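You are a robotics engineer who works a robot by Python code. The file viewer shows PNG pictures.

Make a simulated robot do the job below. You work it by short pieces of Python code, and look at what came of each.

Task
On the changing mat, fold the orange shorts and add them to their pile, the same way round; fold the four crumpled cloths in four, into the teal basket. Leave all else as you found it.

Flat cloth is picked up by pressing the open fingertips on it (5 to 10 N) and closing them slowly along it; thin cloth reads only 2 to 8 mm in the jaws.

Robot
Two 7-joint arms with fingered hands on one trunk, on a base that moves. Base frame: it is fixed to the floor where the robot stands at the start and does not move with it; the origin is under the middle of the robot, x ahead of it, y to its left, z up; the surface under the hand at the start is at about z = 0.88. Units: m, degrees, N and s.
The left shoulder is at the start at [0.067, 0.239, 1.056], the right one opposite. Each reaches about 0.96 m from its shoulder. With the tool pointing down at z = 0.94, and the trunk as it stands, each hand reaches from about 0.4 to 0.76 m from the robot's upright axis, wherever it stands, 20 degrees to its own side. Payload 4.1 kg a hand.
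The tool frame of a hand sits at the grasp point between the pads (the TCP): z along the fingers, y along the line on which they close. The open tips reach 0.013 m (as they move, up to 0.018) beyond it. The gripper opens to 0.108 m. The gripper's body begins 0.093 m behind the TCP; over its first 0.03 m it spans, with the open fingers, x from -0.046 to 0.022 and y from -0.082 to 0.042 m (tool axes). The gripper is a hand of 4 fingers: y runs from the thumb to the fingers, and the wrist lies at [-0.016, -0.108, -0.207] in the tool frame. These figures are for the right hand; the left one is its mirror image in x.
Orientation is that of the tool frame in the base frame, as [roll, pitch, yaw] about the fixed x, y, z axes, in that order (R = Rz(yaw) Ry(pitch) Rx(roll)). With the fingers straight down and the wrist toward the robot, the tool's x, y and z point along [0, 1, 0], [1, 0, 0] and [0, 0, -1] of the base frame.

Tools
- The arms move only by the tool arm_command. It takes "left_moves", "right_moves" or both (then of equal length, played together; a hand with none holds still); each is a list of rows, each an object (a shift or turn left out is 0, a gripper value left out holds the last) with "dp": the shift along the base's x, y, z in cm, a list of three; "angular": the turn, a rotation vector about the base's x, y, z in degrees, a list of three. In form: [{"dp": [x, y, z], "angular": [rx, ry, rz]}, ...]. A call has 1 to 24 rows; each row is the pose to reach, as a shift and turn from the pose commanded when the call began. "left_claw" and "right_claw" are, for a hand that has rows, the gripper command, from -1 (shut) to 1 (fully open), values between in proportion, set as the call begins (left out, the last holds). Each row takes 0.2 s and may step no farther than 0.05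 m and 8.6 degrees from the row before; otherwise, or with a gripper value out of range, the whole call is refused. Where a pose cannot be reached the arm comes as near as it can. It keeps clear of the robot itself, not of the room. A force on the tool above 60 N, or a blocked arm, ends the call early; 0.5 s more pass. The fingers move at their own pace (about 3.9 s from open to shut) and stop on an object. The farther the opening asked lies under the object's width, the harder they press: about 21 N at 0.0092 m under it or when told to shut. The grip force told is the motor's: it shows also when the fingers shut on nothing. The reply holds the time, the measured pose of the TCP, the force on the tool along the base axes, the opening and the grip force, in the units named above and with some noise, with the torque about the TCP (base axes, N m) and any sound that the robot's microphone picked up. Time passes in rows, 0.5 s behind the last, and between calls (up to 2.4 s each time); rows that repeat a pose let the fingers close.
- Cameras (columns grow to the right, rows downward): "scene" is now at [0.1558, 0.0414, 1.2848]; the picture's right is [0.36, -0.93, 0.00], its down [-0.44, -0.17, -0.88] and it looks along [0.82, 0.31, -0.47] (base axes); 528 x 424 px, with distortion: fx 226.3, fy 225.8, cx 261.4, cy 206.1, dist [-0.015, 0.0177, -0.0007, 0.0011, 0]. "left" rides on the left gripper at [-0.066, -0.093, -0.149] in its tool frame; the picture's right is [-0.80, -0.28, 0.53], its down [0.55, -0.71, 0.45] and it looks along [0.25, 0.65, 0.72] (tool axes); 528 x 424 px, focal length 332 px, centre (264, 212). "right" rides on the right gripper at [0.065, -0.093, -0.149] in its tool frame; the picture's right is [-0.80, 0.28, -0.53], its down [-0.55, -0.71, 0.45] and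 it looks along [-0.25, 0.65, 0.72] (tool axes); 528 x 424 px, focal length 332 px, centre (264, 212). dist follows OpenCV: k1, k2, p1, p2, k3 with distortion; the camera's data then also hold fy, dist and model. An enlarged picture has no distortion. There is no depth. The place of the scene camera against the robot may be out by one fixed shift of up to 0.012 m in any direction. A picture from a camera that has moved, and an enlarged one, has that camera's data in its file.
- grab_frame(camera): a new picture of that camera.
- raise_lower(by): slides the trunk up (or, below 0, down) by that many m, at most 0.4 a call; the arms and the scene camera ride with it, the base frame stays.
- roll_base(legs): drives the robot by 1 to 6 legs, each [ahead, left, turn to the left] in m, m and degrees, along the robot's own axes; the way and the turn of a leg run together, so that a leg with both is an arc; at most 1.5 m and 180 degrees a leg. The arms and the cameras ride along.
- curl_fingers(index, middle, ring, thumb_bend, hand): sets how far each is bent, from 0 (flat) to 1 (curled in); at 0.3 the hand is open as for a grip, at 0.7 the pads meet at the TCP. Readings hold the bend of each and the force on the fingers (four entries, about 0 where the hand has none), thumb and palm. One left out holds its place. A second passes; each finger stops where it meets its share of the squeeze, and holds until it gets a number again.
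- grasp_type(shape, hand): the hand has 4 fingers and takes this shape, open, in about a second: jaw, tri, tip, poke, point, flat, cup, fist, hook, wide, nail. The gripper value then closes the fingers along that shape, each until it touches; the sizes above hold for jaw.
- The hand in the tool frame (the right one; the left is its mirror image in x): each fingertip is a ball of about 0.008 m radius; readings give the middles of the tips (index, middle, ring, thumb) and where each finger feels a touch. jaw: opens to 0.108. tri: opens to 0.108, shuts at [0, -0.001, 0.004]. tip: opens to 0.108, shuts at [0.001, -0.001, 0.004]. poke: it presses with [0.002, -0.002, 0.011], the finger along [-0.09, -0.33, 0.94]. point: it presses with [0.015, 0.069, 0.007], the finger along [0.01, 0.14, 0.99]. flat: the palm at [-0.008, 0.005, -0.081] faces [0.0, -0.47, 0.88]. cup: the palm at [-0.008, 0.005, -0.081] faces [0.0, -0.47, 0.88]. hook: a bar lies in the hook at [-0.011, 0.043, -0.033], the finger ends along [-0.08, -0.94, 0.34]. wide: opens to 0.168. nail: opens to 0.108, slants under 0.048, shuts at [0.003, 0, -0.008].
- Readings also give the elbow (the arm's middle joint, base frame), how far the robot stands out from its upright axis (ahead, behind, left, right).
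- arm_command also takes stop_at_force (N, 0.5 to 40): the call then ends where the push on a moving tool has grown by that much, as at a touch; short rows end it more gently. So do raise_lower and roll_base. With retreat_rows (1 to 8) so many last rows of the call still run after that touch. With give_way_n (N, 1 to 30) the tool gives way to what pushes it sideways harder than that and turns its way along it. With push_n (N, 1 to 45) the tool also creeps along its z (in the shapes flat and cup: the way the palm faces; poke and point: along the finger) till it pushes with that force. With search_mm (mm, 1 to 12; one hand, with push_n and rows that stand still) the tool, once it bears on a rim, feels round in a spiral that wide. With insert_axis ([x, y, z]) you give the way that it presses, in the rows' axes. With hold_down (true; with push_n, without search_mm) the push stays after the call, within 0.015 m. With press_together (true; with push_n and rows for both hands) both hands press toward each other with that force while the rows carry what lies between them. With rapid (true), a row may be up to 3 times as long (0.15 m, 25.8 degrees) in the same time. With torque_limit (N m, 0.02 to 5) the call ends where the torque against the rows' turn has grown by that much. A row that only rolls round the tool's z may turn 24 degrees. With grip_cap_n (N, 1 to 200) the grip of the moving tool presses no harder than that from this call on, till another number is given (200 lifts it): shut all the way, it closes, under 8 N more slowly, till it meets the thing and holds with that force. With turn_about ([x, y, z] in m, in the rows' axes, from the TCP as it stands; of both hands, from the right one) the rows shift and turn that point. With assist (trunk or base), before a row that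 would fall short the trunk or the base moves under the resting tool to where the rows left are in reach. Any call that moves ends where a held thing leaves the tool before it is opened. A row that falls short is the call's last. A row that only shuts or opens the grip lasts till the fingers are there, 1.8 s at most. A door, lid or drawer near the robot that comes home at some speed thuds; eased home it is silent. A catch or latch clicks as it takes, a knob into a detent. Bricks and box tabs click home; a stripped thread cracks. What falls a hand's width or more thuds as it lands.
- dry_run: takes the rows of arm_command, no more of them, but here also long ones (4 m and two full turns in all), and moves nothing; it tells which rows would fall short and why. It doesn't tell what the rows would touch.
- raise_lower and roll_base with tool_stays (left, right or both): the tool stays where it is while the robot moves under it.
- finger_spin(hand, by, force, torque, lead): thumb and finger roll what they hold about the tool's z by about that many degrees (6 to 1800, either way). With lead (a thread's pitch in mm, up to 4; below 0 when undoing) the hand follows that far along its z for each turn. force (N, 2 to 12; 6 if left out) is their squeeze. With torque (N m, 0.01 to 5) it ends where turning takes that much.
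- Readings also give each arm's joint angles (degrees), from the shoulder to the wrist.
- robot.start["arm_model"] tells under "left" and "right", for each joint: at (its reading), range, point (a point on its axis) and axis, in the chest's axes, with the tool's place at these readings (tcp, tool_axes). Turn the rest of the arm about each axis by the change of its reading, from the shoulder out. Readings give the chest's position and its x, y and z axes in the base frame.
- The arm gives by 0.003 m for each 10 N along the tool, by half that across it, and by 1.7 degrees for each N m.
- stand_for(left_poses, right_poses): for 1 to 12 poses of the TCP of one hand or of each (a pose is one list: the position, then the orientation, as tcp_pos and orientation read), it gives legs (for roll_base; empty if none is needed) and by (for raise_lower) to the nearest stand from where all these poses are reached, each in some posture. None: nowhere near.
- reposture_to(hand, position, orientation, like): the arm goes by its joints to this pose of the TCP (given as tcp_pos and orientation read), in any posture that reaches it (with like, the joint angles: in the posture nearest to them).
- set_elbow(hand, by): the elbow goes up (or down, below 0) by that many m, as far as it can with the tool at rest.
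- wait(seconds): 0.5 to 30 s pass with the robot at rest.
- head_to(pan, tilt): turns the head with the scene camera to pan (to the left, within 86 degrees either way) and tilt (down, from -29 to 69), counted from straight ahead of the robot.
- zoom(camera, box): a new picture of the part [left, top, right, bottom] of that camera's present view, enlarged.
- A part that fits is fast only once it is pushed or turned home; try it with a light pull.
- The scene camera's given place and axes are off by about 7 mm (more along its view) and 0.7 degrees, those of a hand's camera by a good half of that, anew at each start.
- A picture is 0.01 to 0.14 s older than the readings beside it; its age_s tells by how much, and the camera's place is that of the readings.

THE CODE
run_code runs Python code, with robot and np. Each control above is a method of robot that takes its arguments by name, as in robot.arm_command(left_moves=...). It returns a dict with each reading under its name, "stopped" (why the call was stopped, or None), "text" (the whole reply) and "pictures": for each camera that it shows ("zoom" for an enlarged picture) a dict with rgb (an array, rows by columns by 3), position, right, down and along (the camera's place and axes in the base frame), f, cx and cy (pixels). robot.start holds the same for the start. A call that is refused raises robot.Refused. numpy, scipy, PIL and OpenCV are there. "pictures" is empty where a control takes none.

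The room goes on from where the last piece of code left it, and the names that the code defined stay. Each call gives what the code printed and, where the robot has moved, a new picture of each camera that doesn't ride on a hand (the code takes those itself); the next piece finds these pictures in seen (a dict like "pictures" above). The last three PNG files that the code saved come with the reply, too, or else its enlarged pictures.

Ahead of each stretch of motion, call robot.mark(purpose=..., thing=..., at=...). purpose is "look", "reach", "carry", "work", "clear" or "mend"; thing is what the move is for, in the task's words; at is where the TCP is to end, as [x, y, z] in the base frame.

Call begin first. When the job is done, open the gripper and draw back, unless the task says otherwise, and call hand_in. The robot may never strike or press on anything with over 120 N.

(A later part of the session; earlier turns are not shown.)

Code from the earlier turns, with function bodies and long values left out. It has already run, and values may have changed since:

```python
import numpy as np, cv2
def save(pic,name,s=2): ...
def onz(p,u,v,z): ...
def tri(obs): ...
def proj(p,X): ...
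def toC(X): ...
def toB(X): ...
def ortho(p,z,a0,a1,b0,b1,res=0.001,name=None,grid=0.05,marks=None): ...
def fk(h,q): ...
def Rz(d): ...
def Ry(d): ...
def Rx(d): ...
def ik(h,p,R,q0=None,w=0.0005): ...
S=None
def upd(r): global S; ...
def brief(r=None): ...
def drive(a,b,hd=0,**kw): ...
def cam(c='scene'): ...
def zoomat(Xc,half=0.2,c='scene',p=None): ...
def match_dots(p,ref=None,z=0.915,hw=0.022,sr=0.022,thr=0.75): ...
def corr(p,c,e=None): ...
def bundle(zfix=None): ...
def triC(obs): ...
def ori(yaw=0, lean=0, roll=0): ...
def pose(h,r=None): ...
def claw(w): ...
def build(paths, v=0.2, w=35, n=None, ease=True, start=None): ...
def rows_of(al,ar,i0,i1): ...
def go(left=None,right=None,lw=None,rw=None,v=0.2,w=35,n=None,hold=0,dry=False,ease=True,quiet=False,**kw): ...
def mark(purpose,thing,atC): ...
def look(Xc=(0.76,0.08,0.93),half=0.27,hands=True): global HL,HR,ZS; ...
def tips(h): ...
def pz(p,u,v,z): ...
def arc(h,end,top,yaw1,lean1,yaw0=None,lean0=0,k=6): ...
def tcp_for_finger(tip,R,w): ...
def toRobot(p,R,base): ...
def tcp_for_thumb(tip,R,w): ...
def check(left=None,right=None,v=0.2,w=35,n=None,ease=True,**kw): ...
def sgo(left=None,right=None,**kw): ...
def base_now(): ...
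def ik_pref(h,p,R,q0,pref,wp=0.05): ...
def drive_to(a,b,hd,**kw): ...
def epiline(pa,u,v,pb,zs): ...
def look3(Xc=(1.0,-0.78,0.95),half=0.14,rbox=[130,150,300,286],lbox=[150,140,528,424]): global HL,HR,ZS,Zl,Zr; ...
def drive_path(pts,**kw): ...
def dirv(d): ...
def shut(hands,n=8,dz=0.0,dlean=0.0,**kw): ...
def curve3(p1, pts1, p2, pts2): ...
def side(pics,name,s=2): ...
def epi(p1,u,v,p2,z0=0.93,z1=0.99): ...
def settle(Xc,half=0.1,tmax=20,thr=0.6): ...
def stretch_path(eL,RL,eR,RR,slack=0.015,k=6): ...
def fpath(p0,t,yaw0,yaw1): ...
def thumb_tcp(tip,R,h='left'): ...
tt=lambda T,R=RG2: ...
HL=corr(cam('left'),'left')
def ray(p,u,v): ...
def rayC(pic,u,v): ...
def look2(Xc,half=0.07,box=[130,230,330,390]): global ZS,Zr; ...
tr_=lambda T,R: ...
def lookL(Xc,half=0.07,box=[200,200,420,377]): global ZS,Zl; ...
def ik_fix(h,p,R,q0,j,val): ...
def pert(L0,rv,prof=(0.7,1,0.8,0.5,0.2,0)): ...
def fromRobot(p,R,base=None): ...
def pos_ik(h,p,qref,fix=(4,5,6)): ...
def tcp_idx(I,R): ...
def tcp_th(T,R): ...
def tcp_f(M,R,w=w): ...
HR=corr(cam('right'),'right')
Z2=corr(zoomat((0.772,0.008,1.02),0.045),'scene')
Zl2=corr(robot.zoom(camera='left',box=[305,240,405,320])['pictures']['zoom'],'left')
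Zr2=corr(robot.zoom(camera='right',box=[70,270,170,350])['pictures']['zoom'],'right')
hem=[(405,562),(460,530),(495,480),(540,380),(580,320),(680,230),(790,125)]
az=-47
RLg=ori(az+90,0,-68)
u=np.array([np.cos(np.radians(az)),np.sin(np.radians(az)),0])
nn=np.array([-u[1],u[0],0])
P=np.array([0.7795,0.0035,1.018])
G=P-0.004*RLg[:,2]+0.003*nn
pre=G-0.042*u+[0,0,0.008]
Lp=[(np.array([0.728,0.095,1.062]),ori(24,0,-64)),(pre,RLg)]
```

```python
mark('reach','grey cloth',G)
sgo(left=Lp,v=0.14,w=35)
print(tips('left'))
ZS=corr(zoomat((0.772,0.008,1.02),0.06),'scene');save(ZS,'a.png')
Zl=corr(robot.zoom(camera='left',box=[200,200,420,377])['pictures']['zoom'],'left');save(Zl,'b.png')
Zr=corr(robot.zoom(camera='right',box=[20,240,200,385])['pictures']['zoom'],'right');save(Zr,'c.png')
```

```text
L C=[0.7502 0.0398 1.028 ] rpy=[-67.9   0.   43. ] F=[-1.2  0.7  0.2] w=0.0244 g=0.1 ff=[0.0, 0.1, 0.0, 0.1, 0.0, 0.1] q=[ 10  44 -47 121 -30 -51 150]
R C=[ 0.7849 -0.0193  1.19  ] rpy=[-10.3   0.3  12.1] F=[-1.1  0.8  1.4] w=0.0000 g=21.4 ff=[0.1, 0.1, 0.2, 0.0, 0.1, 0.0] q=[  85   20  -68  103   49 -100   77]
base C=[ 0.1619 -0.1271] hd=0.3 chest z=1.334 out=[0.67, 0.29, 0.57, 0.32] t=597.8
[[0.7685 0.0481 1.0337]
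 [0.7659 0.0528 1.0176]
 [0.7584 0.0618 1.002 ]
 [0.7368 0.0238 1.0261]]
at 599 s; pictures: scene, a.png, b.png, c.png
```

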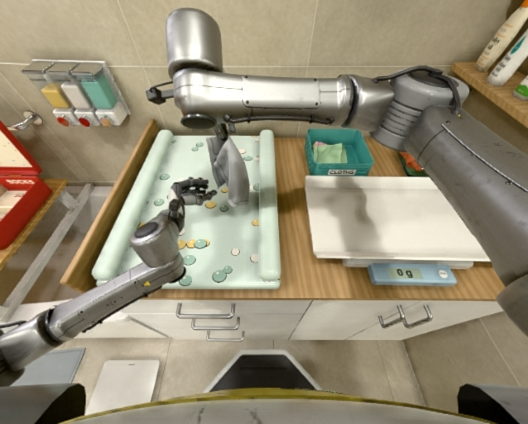

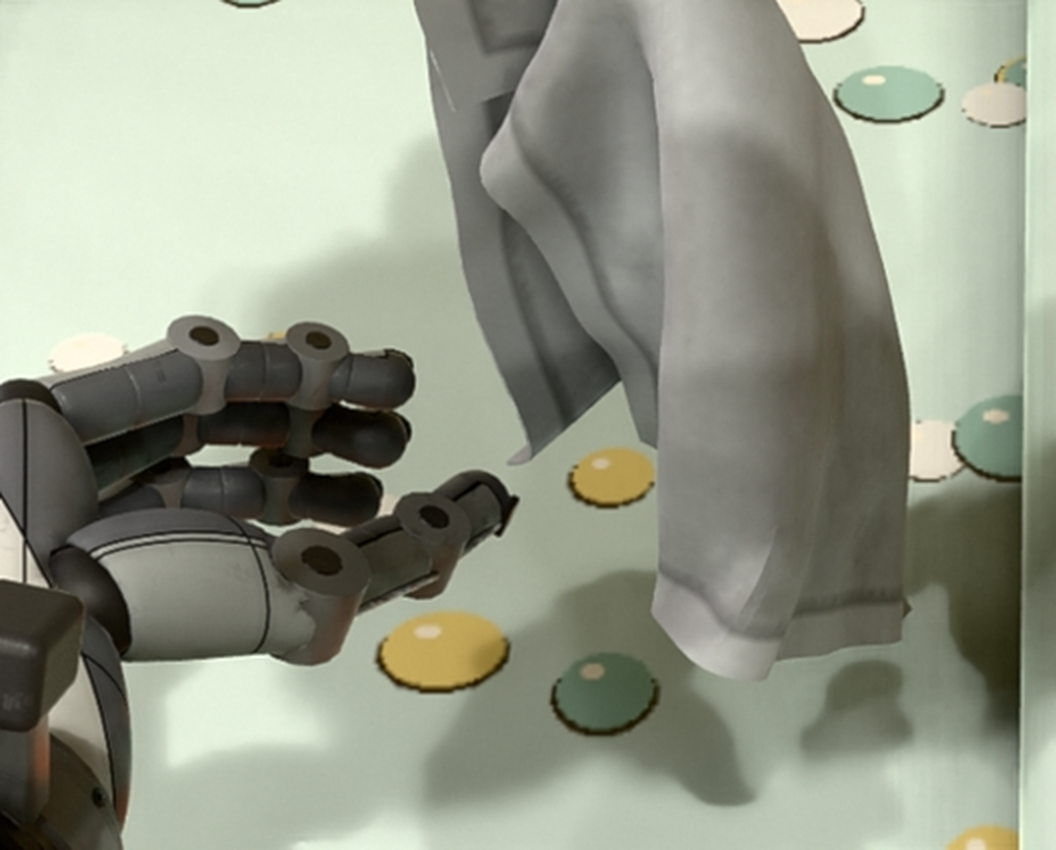

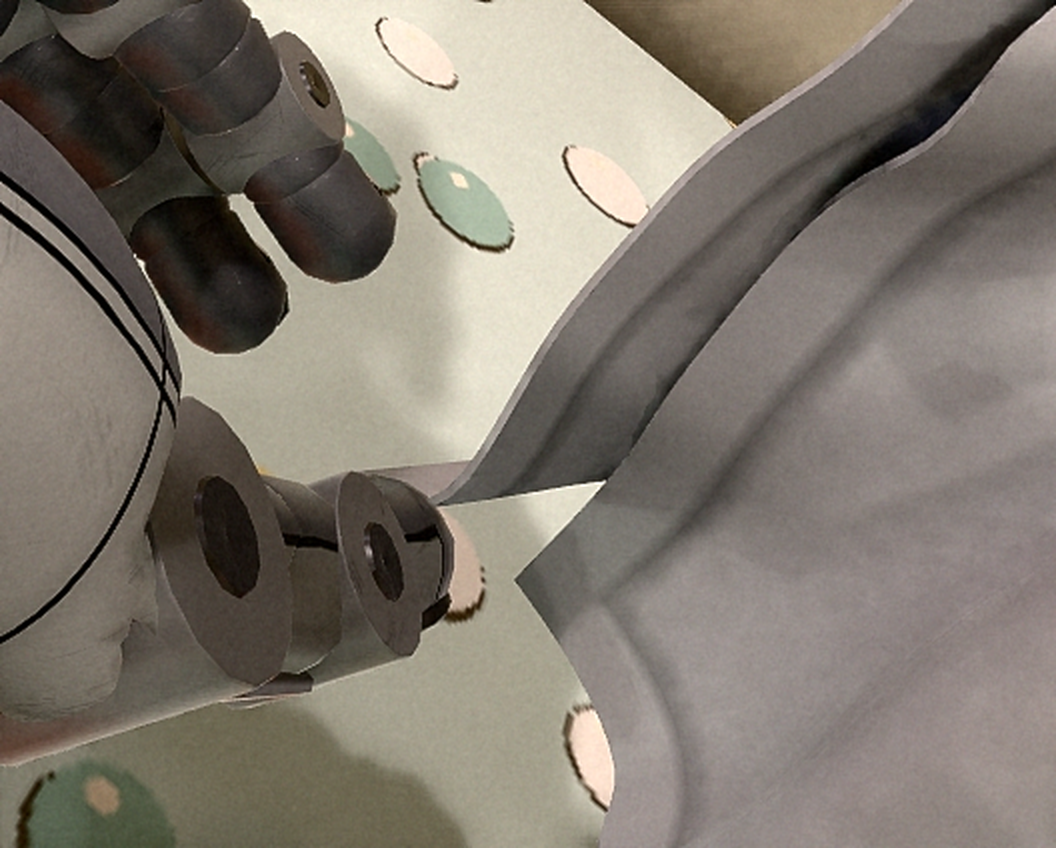

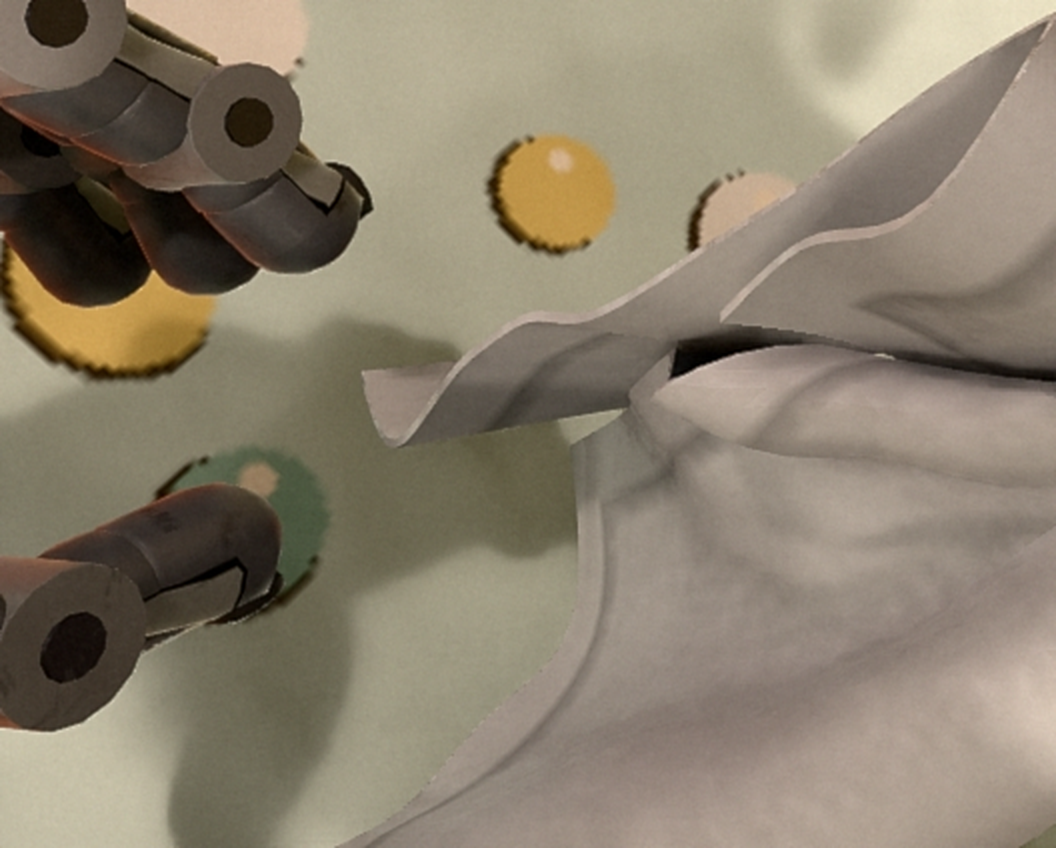

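```python
print(triC([(ZS,507,463),(Zr,362,372)]),triC([(ZS,531,455),(Zr,398,446),(Zl,440,503)]),triC([(Zl,515,580),(Zr,573,447),(ZS,652,445)]))
for t in tips('left'): print(proj(Zr,toB(t))[0]*2,proj(ZS,toB(t))[0]*2)
sgo(left=[(G,RLg)],v=0.05)
print(tips('left'))
ZS=corr(zoomat((0.772,0.008,1.02),0.06),'scene');save(ZS,'a.png')
Zl=corr(robot.zoom(camera='left',box=[200,200,420,377])['pictures']['zoom'],'left');save(Zl,'b.png')
Zr=corr(robot.zoom(camera='right',box=[20,240,200,385])['pictures']['zoom'],'right');save(Zr,'c.png')
```

```text
(array([0.771 , 0.0227, 1.0035]), array([0.0002, 0.0002])) (array([0.7641, 0.0138, 1.0143]), array([0.0005, 0.0015, 0.0011])) (array([ 0.7893, -0.0102,  0.9906]), array([0.0018, 0.0011, 0.0009]))
[276.7436 219.4071] [384.1944 386.6278]
[202.7137 232.3708] [376.2037 438.9759]
[ 79.8018 247.1055] [348.5622 502.4256]
[191.8149 538.5158] [470.1671 503.5311]
L C=[0.7793 0.0072 1.0188] rpy=[-67.9   0.1  42.8] F=[-0.9  1.   0. ] w=0.0244 g=0.0 ff=[0.0, 0.1, 0.1, 0.0, 0.1, 0.1] q=[ 14  38 -49 115 -30 -52 149]
R C=[ 0.7848 -0.0195  1.1899] rpy=[-10.3   0.3  12.1] F=[-1.5  0.5  1.8] w=0.0000 g=20.5 ff=[0.0, 0.0, 0.0, 0.0, 0.1, 0.1] q=[  85   20  -68  103   49 -100   77]
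base C=[ 0.1619 -0.1271] hd=0.3 chest z=1.334 out=[0.67, 0.29, 0.54, 0.32] t=600.9
[[ 0.7976  0.0155  1.0245]
 [ 0.795   0.0202  1.0084]
 [ 0.7875  0.0291  0.9928]
 [ 0.7658 -0.0087  1.0169]]
at 601 s; pictures: scene, a.png, b.png, c.png
```

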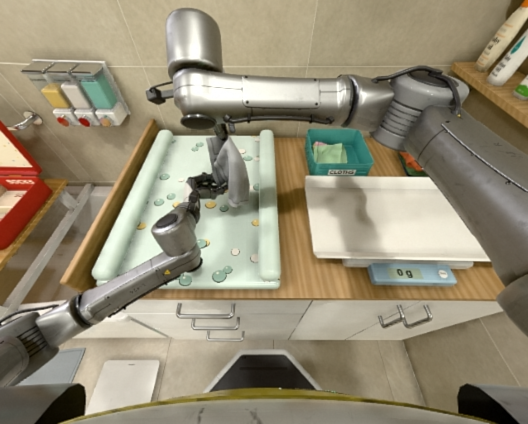

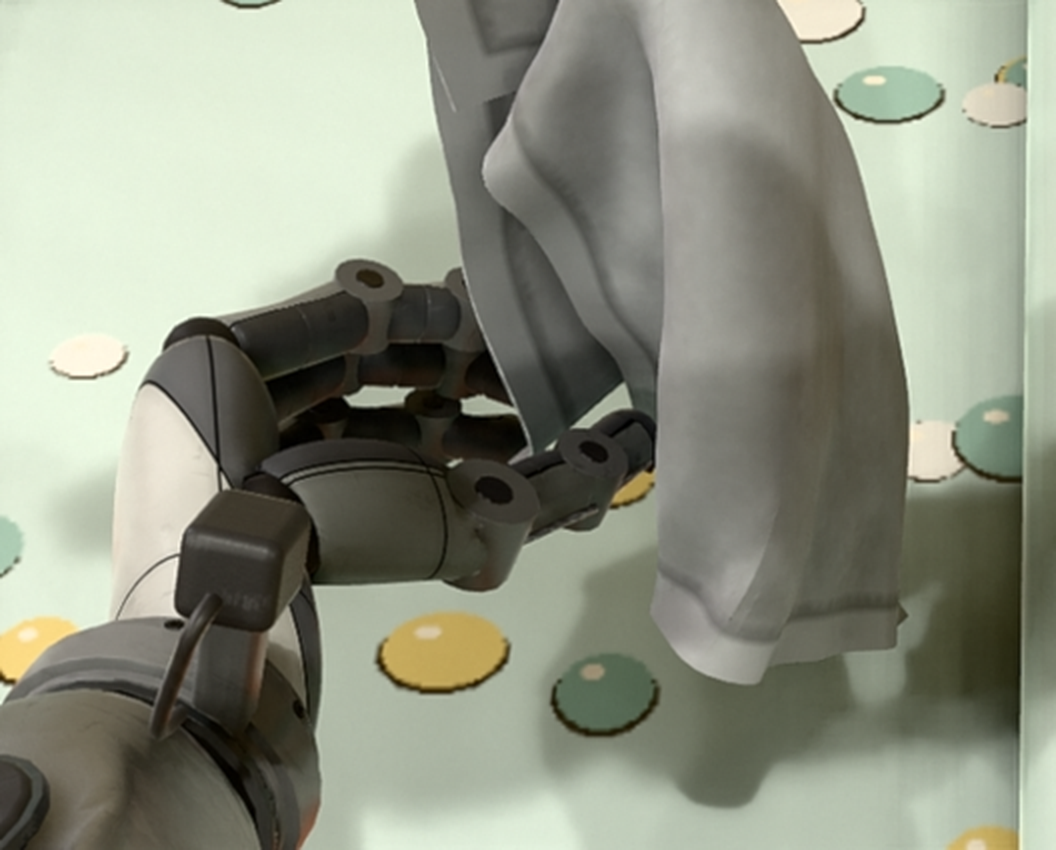

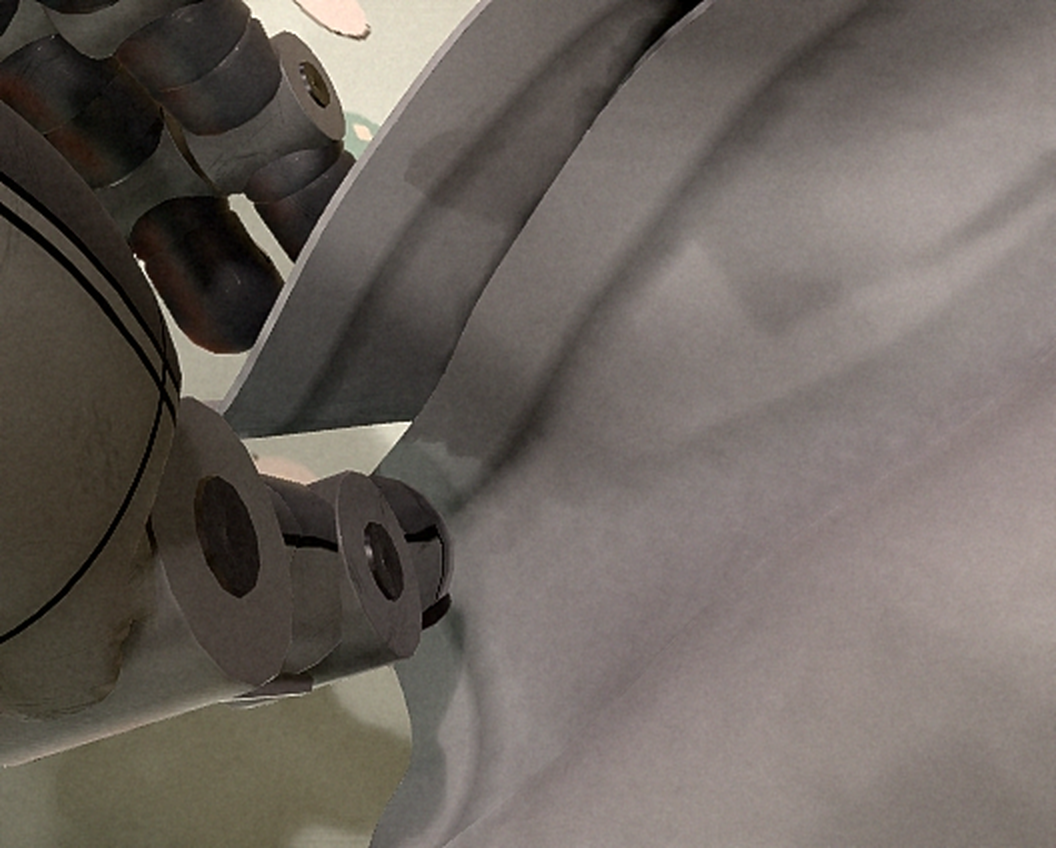

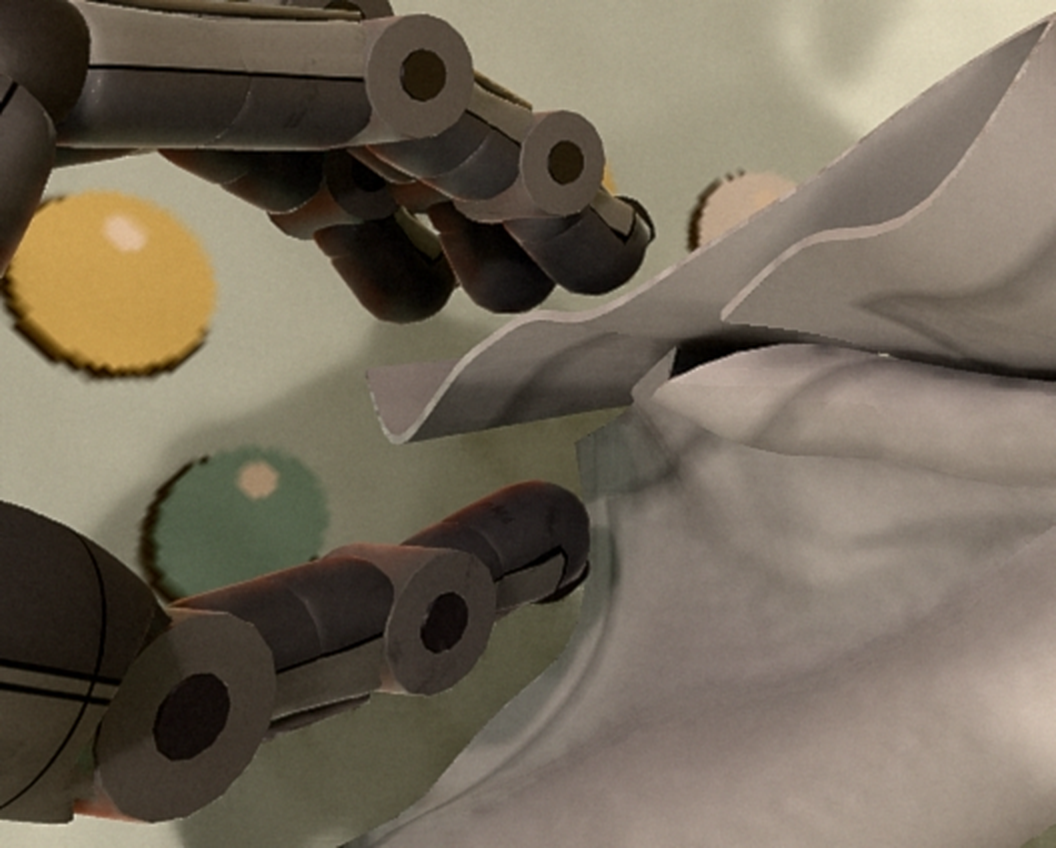

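```python
shut(['left'],6,dz=0.001)
ZS=corr(zoomat((0.772,0.008,1.02),0.06),'scene');save(ZS,'a.png')
Zl=corr(robot.zoom(camera='left',box=[200,200,420,377])['pictures']['zoom'],'left');save(Zl,'b.png')
Zr=corr(robot.zoom(camera='right',box=[20,240,200,385])['pictures']['zoom'],'right');save(Zr,'c.png')
```

```text
L C=[0.7794 0.0077 1.0197] rpy=[-67.9   0.1  42.8] F=[-0.7  1.1  0.4] w=0.0000 g=21.1 ff=[0.0, 0.0, 0.0, 0.0, 0.0, 0.0] q=[ 14  38 -49 115 -30 -52 148]
R C=[ 0.785  -0.0194  1.1899] rpy=[-10.3   0.3  12.1] F=[-1.5  0.5  1.7] w=0.0000 g=21.1 ff=[0.1, 0.0, 0.1, 0.0, 0.1, 0.0] q=[  85   20  -68  103   49 -100   77]
base C=[ 0.1619 -0.1271] hd=0.3 chest z=1.334 out=[0.67, 0.29, 0.54, 0.32] t=604.0
at 606 s; pictures: scene, a.png, b.png, c.png
```

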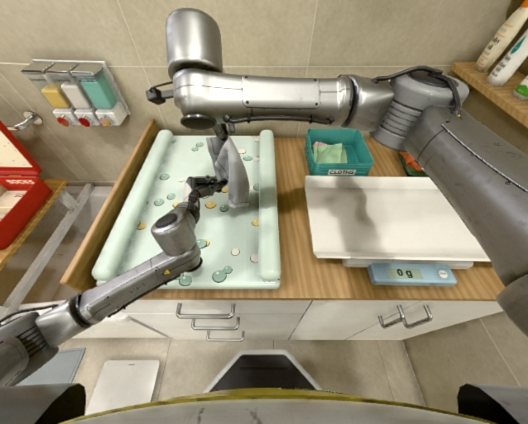

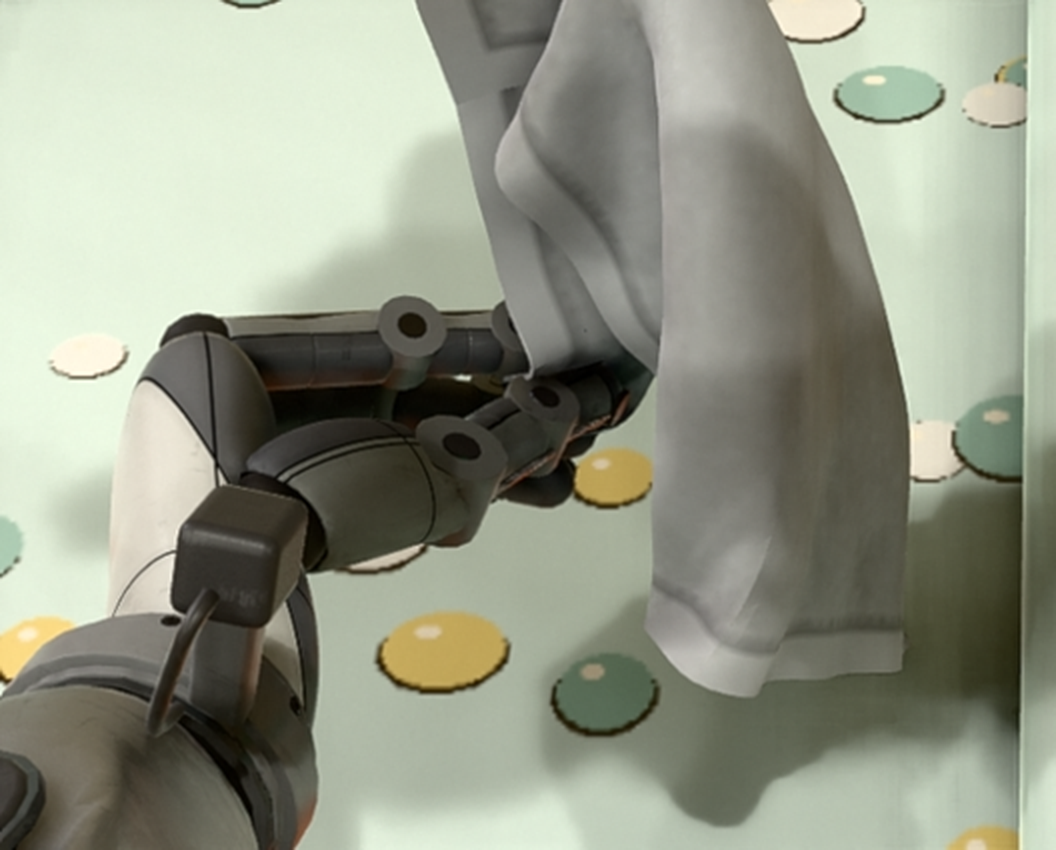

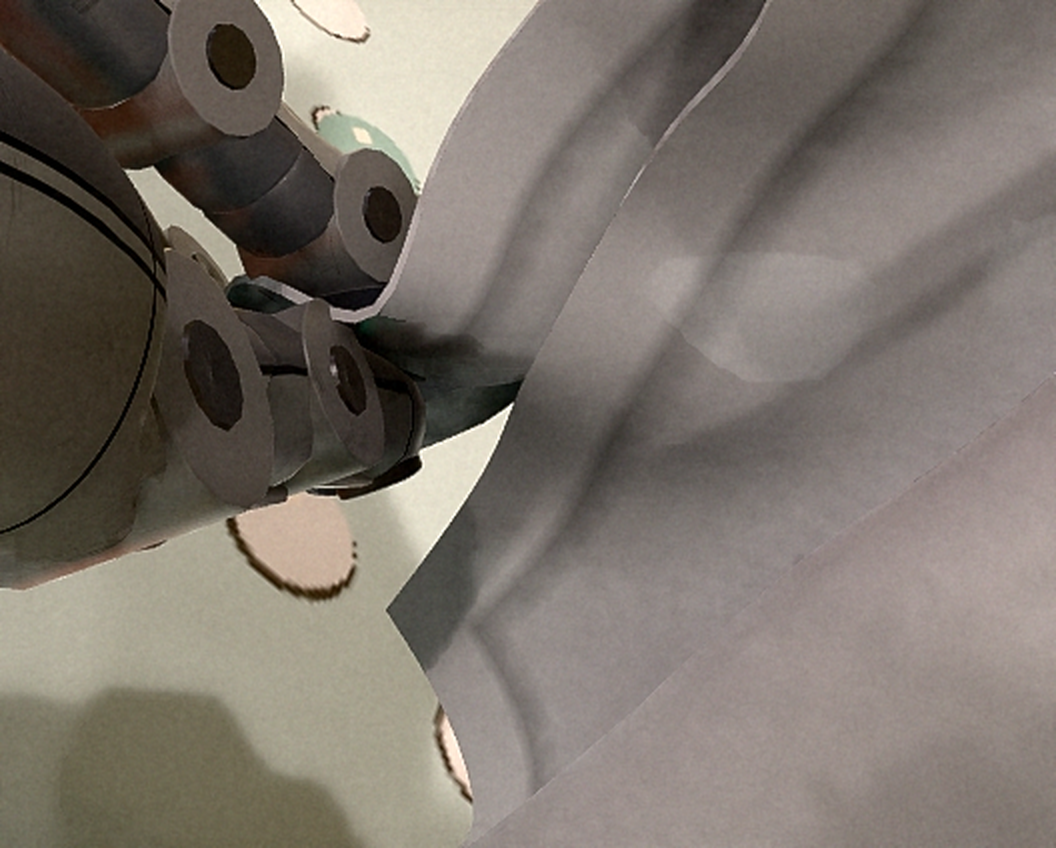

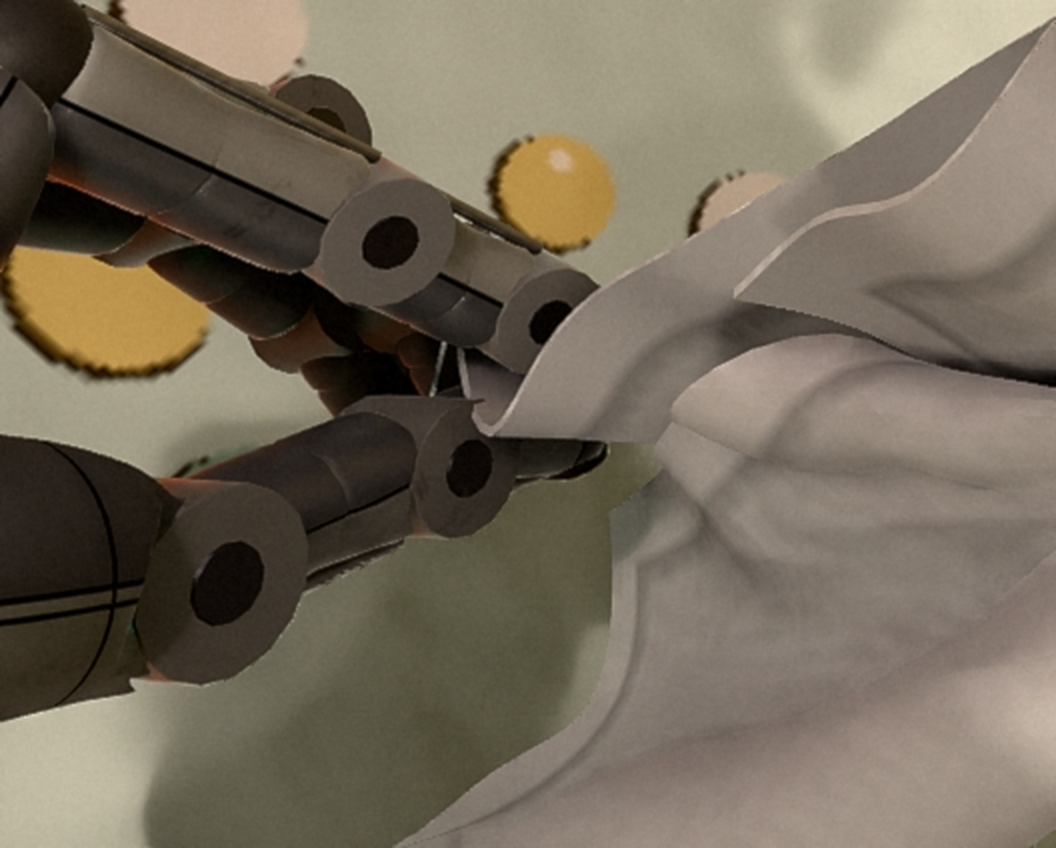

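```python
Lh=[((0.775,0.066,1.054),ori(32,0,-52)),((0.768,0.109,1.108),ori(20,2,-32)),((0.762,0.123,1.164),ori(10,4,-12)),((0.76,0.11,1.215),ori(2,5,8))]
Rh=[((0.783,-0.036,1.176),ori(10,0,5)),((0.78,-0.039,1.162),ori(6,0,22)),((0.775,-0.033,1.136),ori(3,0,38)),((0.77,-0.01,1.115),ori(0,0,55))]
L2=[((0.76,0.108,1.228),ori(1,5,18)),((0.76,0.105,1.24),ori(0,5,32))]
R2=[((0.768,-0.03,1.115),ori(-3,0,62)),((0.76,-0.075,1.10),ori(-10,0,68))]
print(check(Lh,Rh),check(Lh+L2,Rh+R2))
B=base_now()
for h,pth in [('left',Lh+L2),('right',Rh+R2)]:
    q=np.array(S[h+'_joints']) if h+'_joints' in S else None
    print([k for k in S if k.startswith(h)]) if q is None else None
```

```text
True True
['left_tcp_pos', 'left_orientation', 'left_ft_force', 'left_mean force', 'left_wrist_torque', 'left_width', 'left_finger_force', 'left_shape', 'left_bend', 'left_finger forces', 'left_fingertips', 'left_joint angles', 'left_elbow', "left joints allow a turn about the tool's z of"]
['right_tcp_pos', 'right_orientation', 'right_ft_force', 'right_mean force', 'right_wrist_torque', 'right_width', 'right_finger_force', 'right_shape', 'right_bend', 'right_finger forces', 'right_fingertips', 'right_joint angles', 'right_elbow']
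at 608 s; pictures: scene
```

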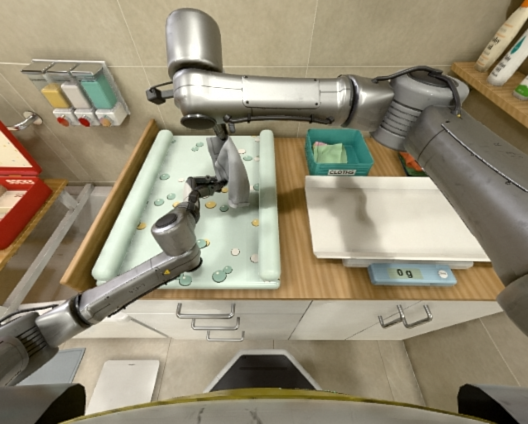

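```python
mark('work','grey cloth',Lh[-1][0])
sgo(Lh,Rh,v=0.11,w=28)
look((0.765,0.05,1.08),0.2)
```

```text
L C=[0.7602 0.1104 1.2154] rpy=[ 8.  -5.2  1.8] F=[ 1.3  0.8 -1. ] w=0.0000 g=21.2 ff=[0.0, 0.0, 0.1, 0.0, 0.0, 0.0] q=[ 76  72 -68 136  51 -88  82]
R C=[ 0.7698 -0.0098  1.1155] rpy=[55.1  0.2 -0.5] F=[-3.3  2.   3.3] w=0.0000 g=20.5 ff=[0.0, 0.1, 0.0, 0.0, 0.0, 0.0] q=[ 41  24 -51 115  20 -58 101]
base C=[ 0.1619 -0.1271] hd=0.3 chest z=1.334 out=[0.66, 0.29, 0.6, 0.41] t=612.7
at 614 s; pictures: scene, a.png, b.png, c.png
```

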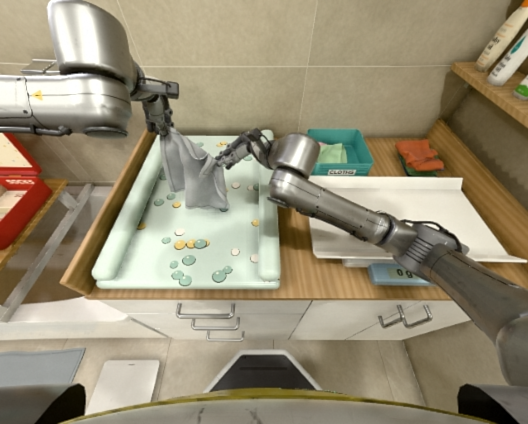

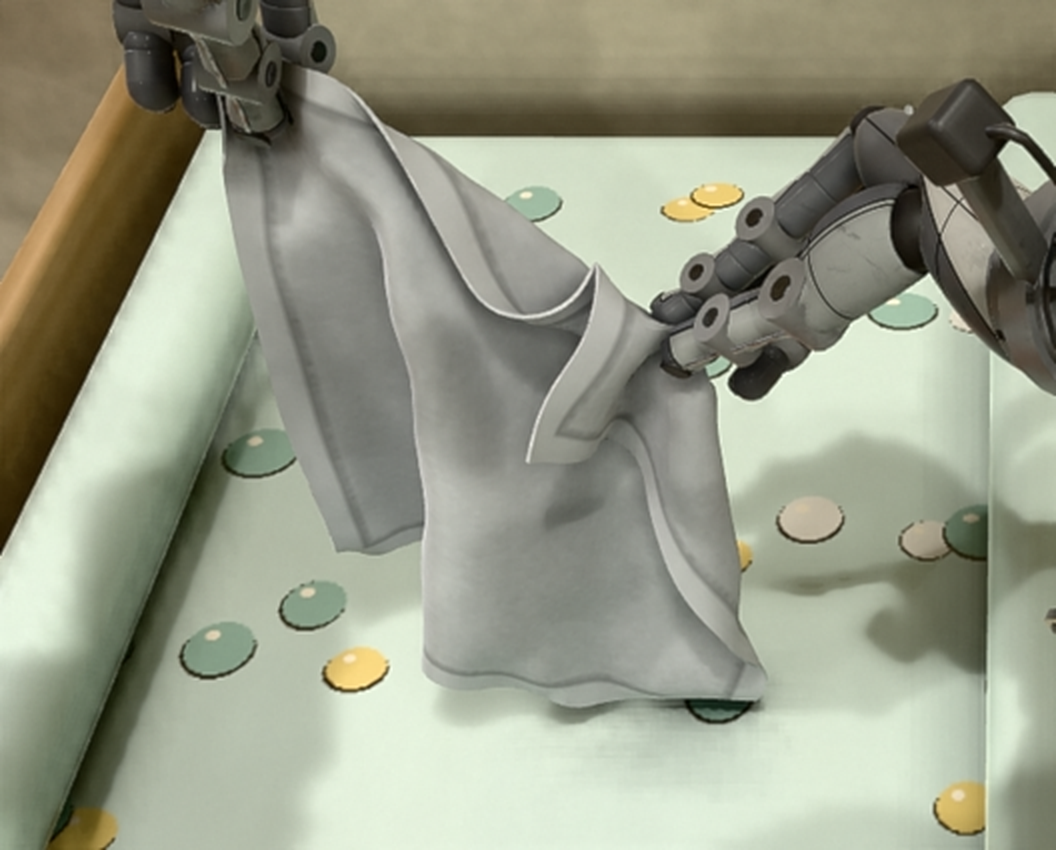

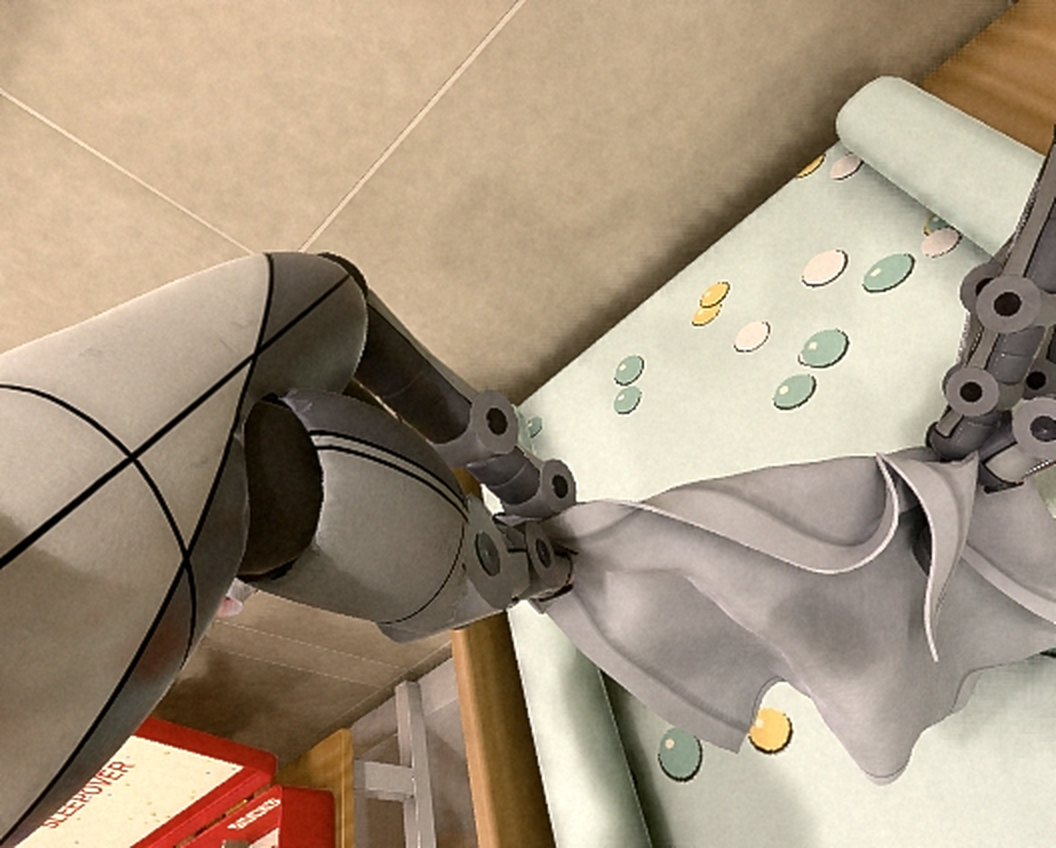

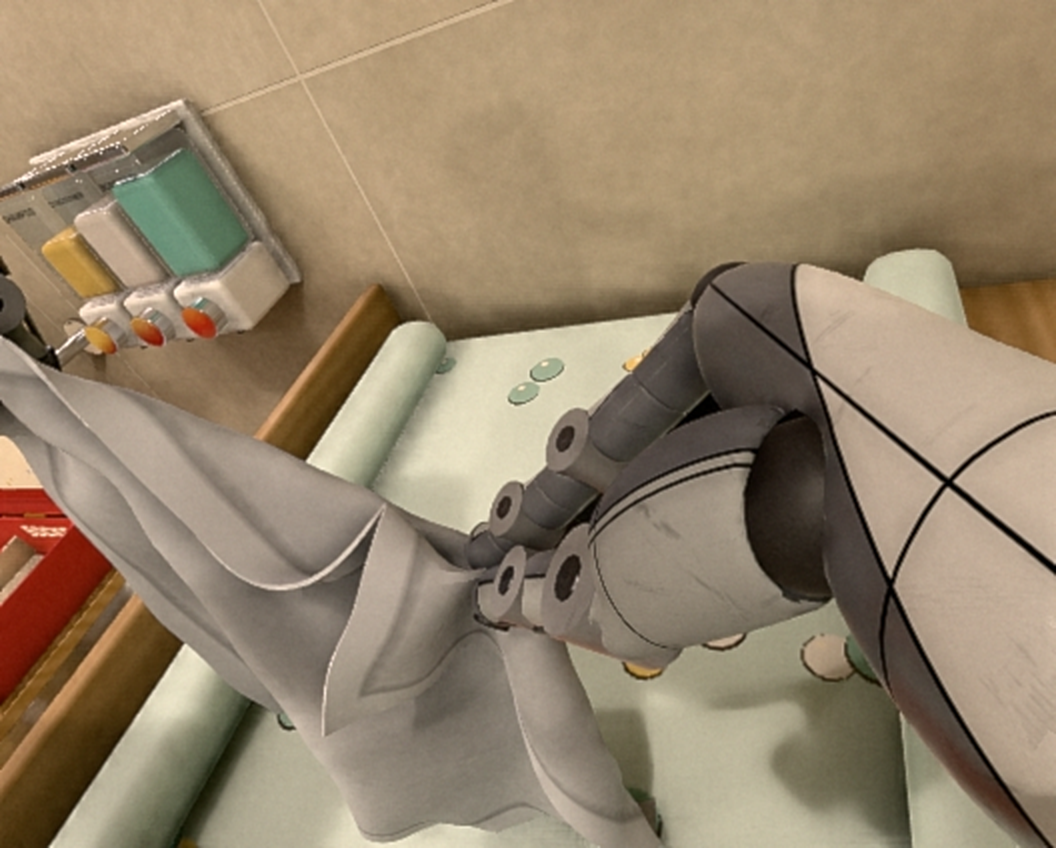

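```python
mark('clear','grey cloth',R2[-1][0])
L2=[((0.76,0.11,1.217),ori(2,5,10)),((0.76,0.108,1.224),ori(1,5,17)),((0.76,0.105,1.237),ori(0,5,30))]
R2=[((0.77,-0.012,1.113),ori(0,0,56)),((0.768,-0.03,1.118),ori(-3,0,60)),((0.76,-0.075,1.10),ori(-10,0,68))]
sgo(L2,R2,rw=0.024,n=11)
settle((0.76,0.09,1.03),0.12,8)
look((0.76,0.09,1.07),0.2)
```

```text
L C=[0.7598 0.1042 1.2368] rpy=[29.9 -4.9 -0.1] F=[-0.1  0.4 -0.4] w=0.0000 g=21.4 ff=[0.0, 0.0, 0.1, 0.0, 0.1, 0.0] q=[  89   62  -80  134   52 -105   78]
R C=[ 0.76   -0.0759  1.1001] rpy=[68.2 -0.2 -9.6] F=[-2.4 -0.8  3.7] w=0.0248 g=0.1 ff=[0.0, 0.0, 0.0, 0.0, 0.0, 0.0] q=[ 24  24 -44 120   8 -47 105]
base C=[ 0.1619 -0.1271] hd=0.3 chest z=1.333 out=[0.66, 0.29, 0.54, 0.44] t=616.6
2.23 3.06 1.88 0.24 0.99 0.41 1.1 0.35 0.95 0.59 0.18 t 627.2
at 627 s; pictures: scene, a.png, b.png, c.png
```

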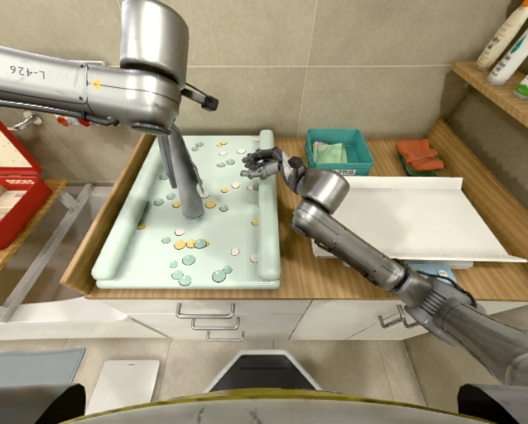

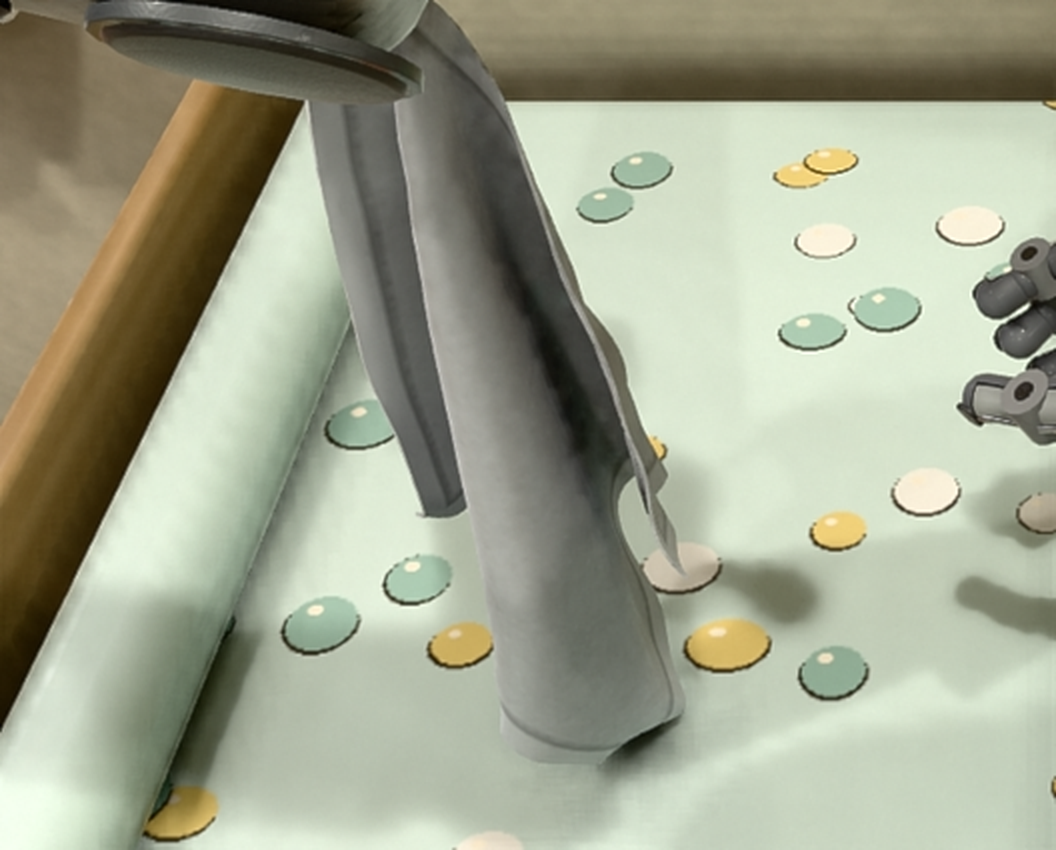

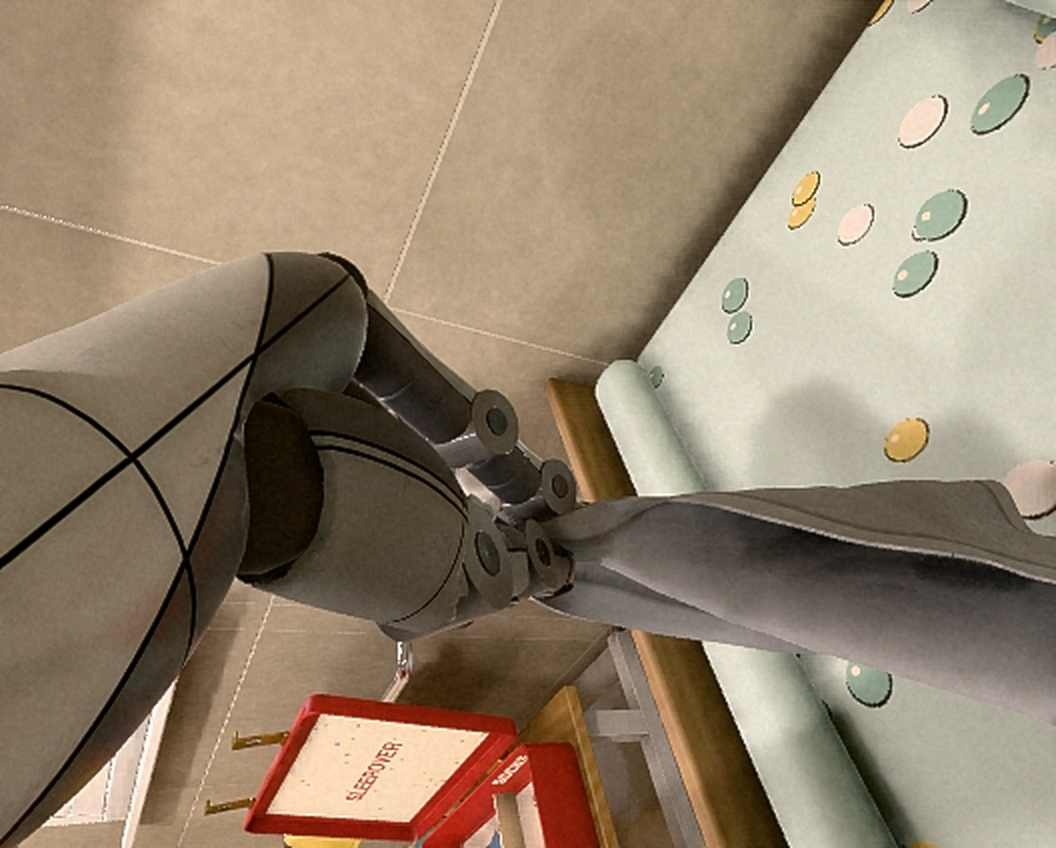

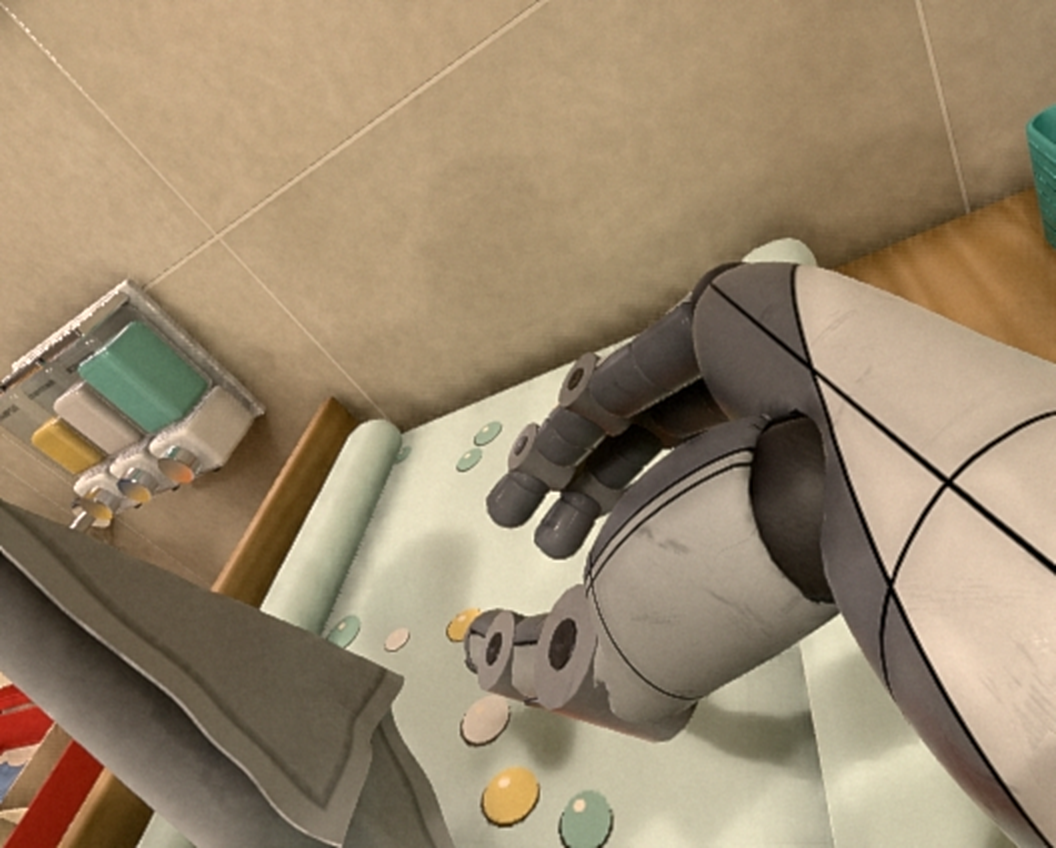

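```python
Z2=corr(zoomat((0.745,0.06,1.02),0.06),'scene');save(Z2,'a.png')
Zr=corr(robot.zoom(camera='right',box=[70,290,237,424])['pictures']['zoom'],'right');save(Zr,'b.png')
print('C0',triC([(ZS,683,573),(HR,342,846)]))
print('fold',triC([(ZS,660,455),(HR,403,677),(HL,1003,481)]))
curve3(ZS,[(500,120),(545,230),(585,320),(615,400),(640,480),(660,535)],HR,[(0,545),(60,605),(130,665),(175,700),(240,760),(275,815),(342,846)])
```

```text
C0 (array([0.7181, 0.0418, 1.031 ]), array([0.0018, 0.0018]))
fold (array([0.8009, 0.0675, 1.0047]), array([0.0042, 0.0023, 0.0023]))
(500, 120) [  0. 545.] (array([0.7615, 0.0759, 1.1834]), array([0.0081, 0.0081]))
(545, 230) [ 40. 585.] (array([0.7475, 0.0641, 1.1629]), array([0., 0.]))
(585, 320) [115. 652.] (array([0.7394, 0.0572, 1.1335]), array([0., 0.]))
(615, 400) [186. 710.] (array([0.7338, 0.0533, 1.1036]), array([0.0001, 0.0001]))
(640, 480) [248. 773.] (array([0.7258, 0.0501, 1.0734]), array([0.0001, 0.0001]))
(660, 535) [284. 819.] (array([0.7172, 0.0457, 1.0549]), array([0.0001, 0.0001]))
at 627 s; pictures: a.png, b.png
```

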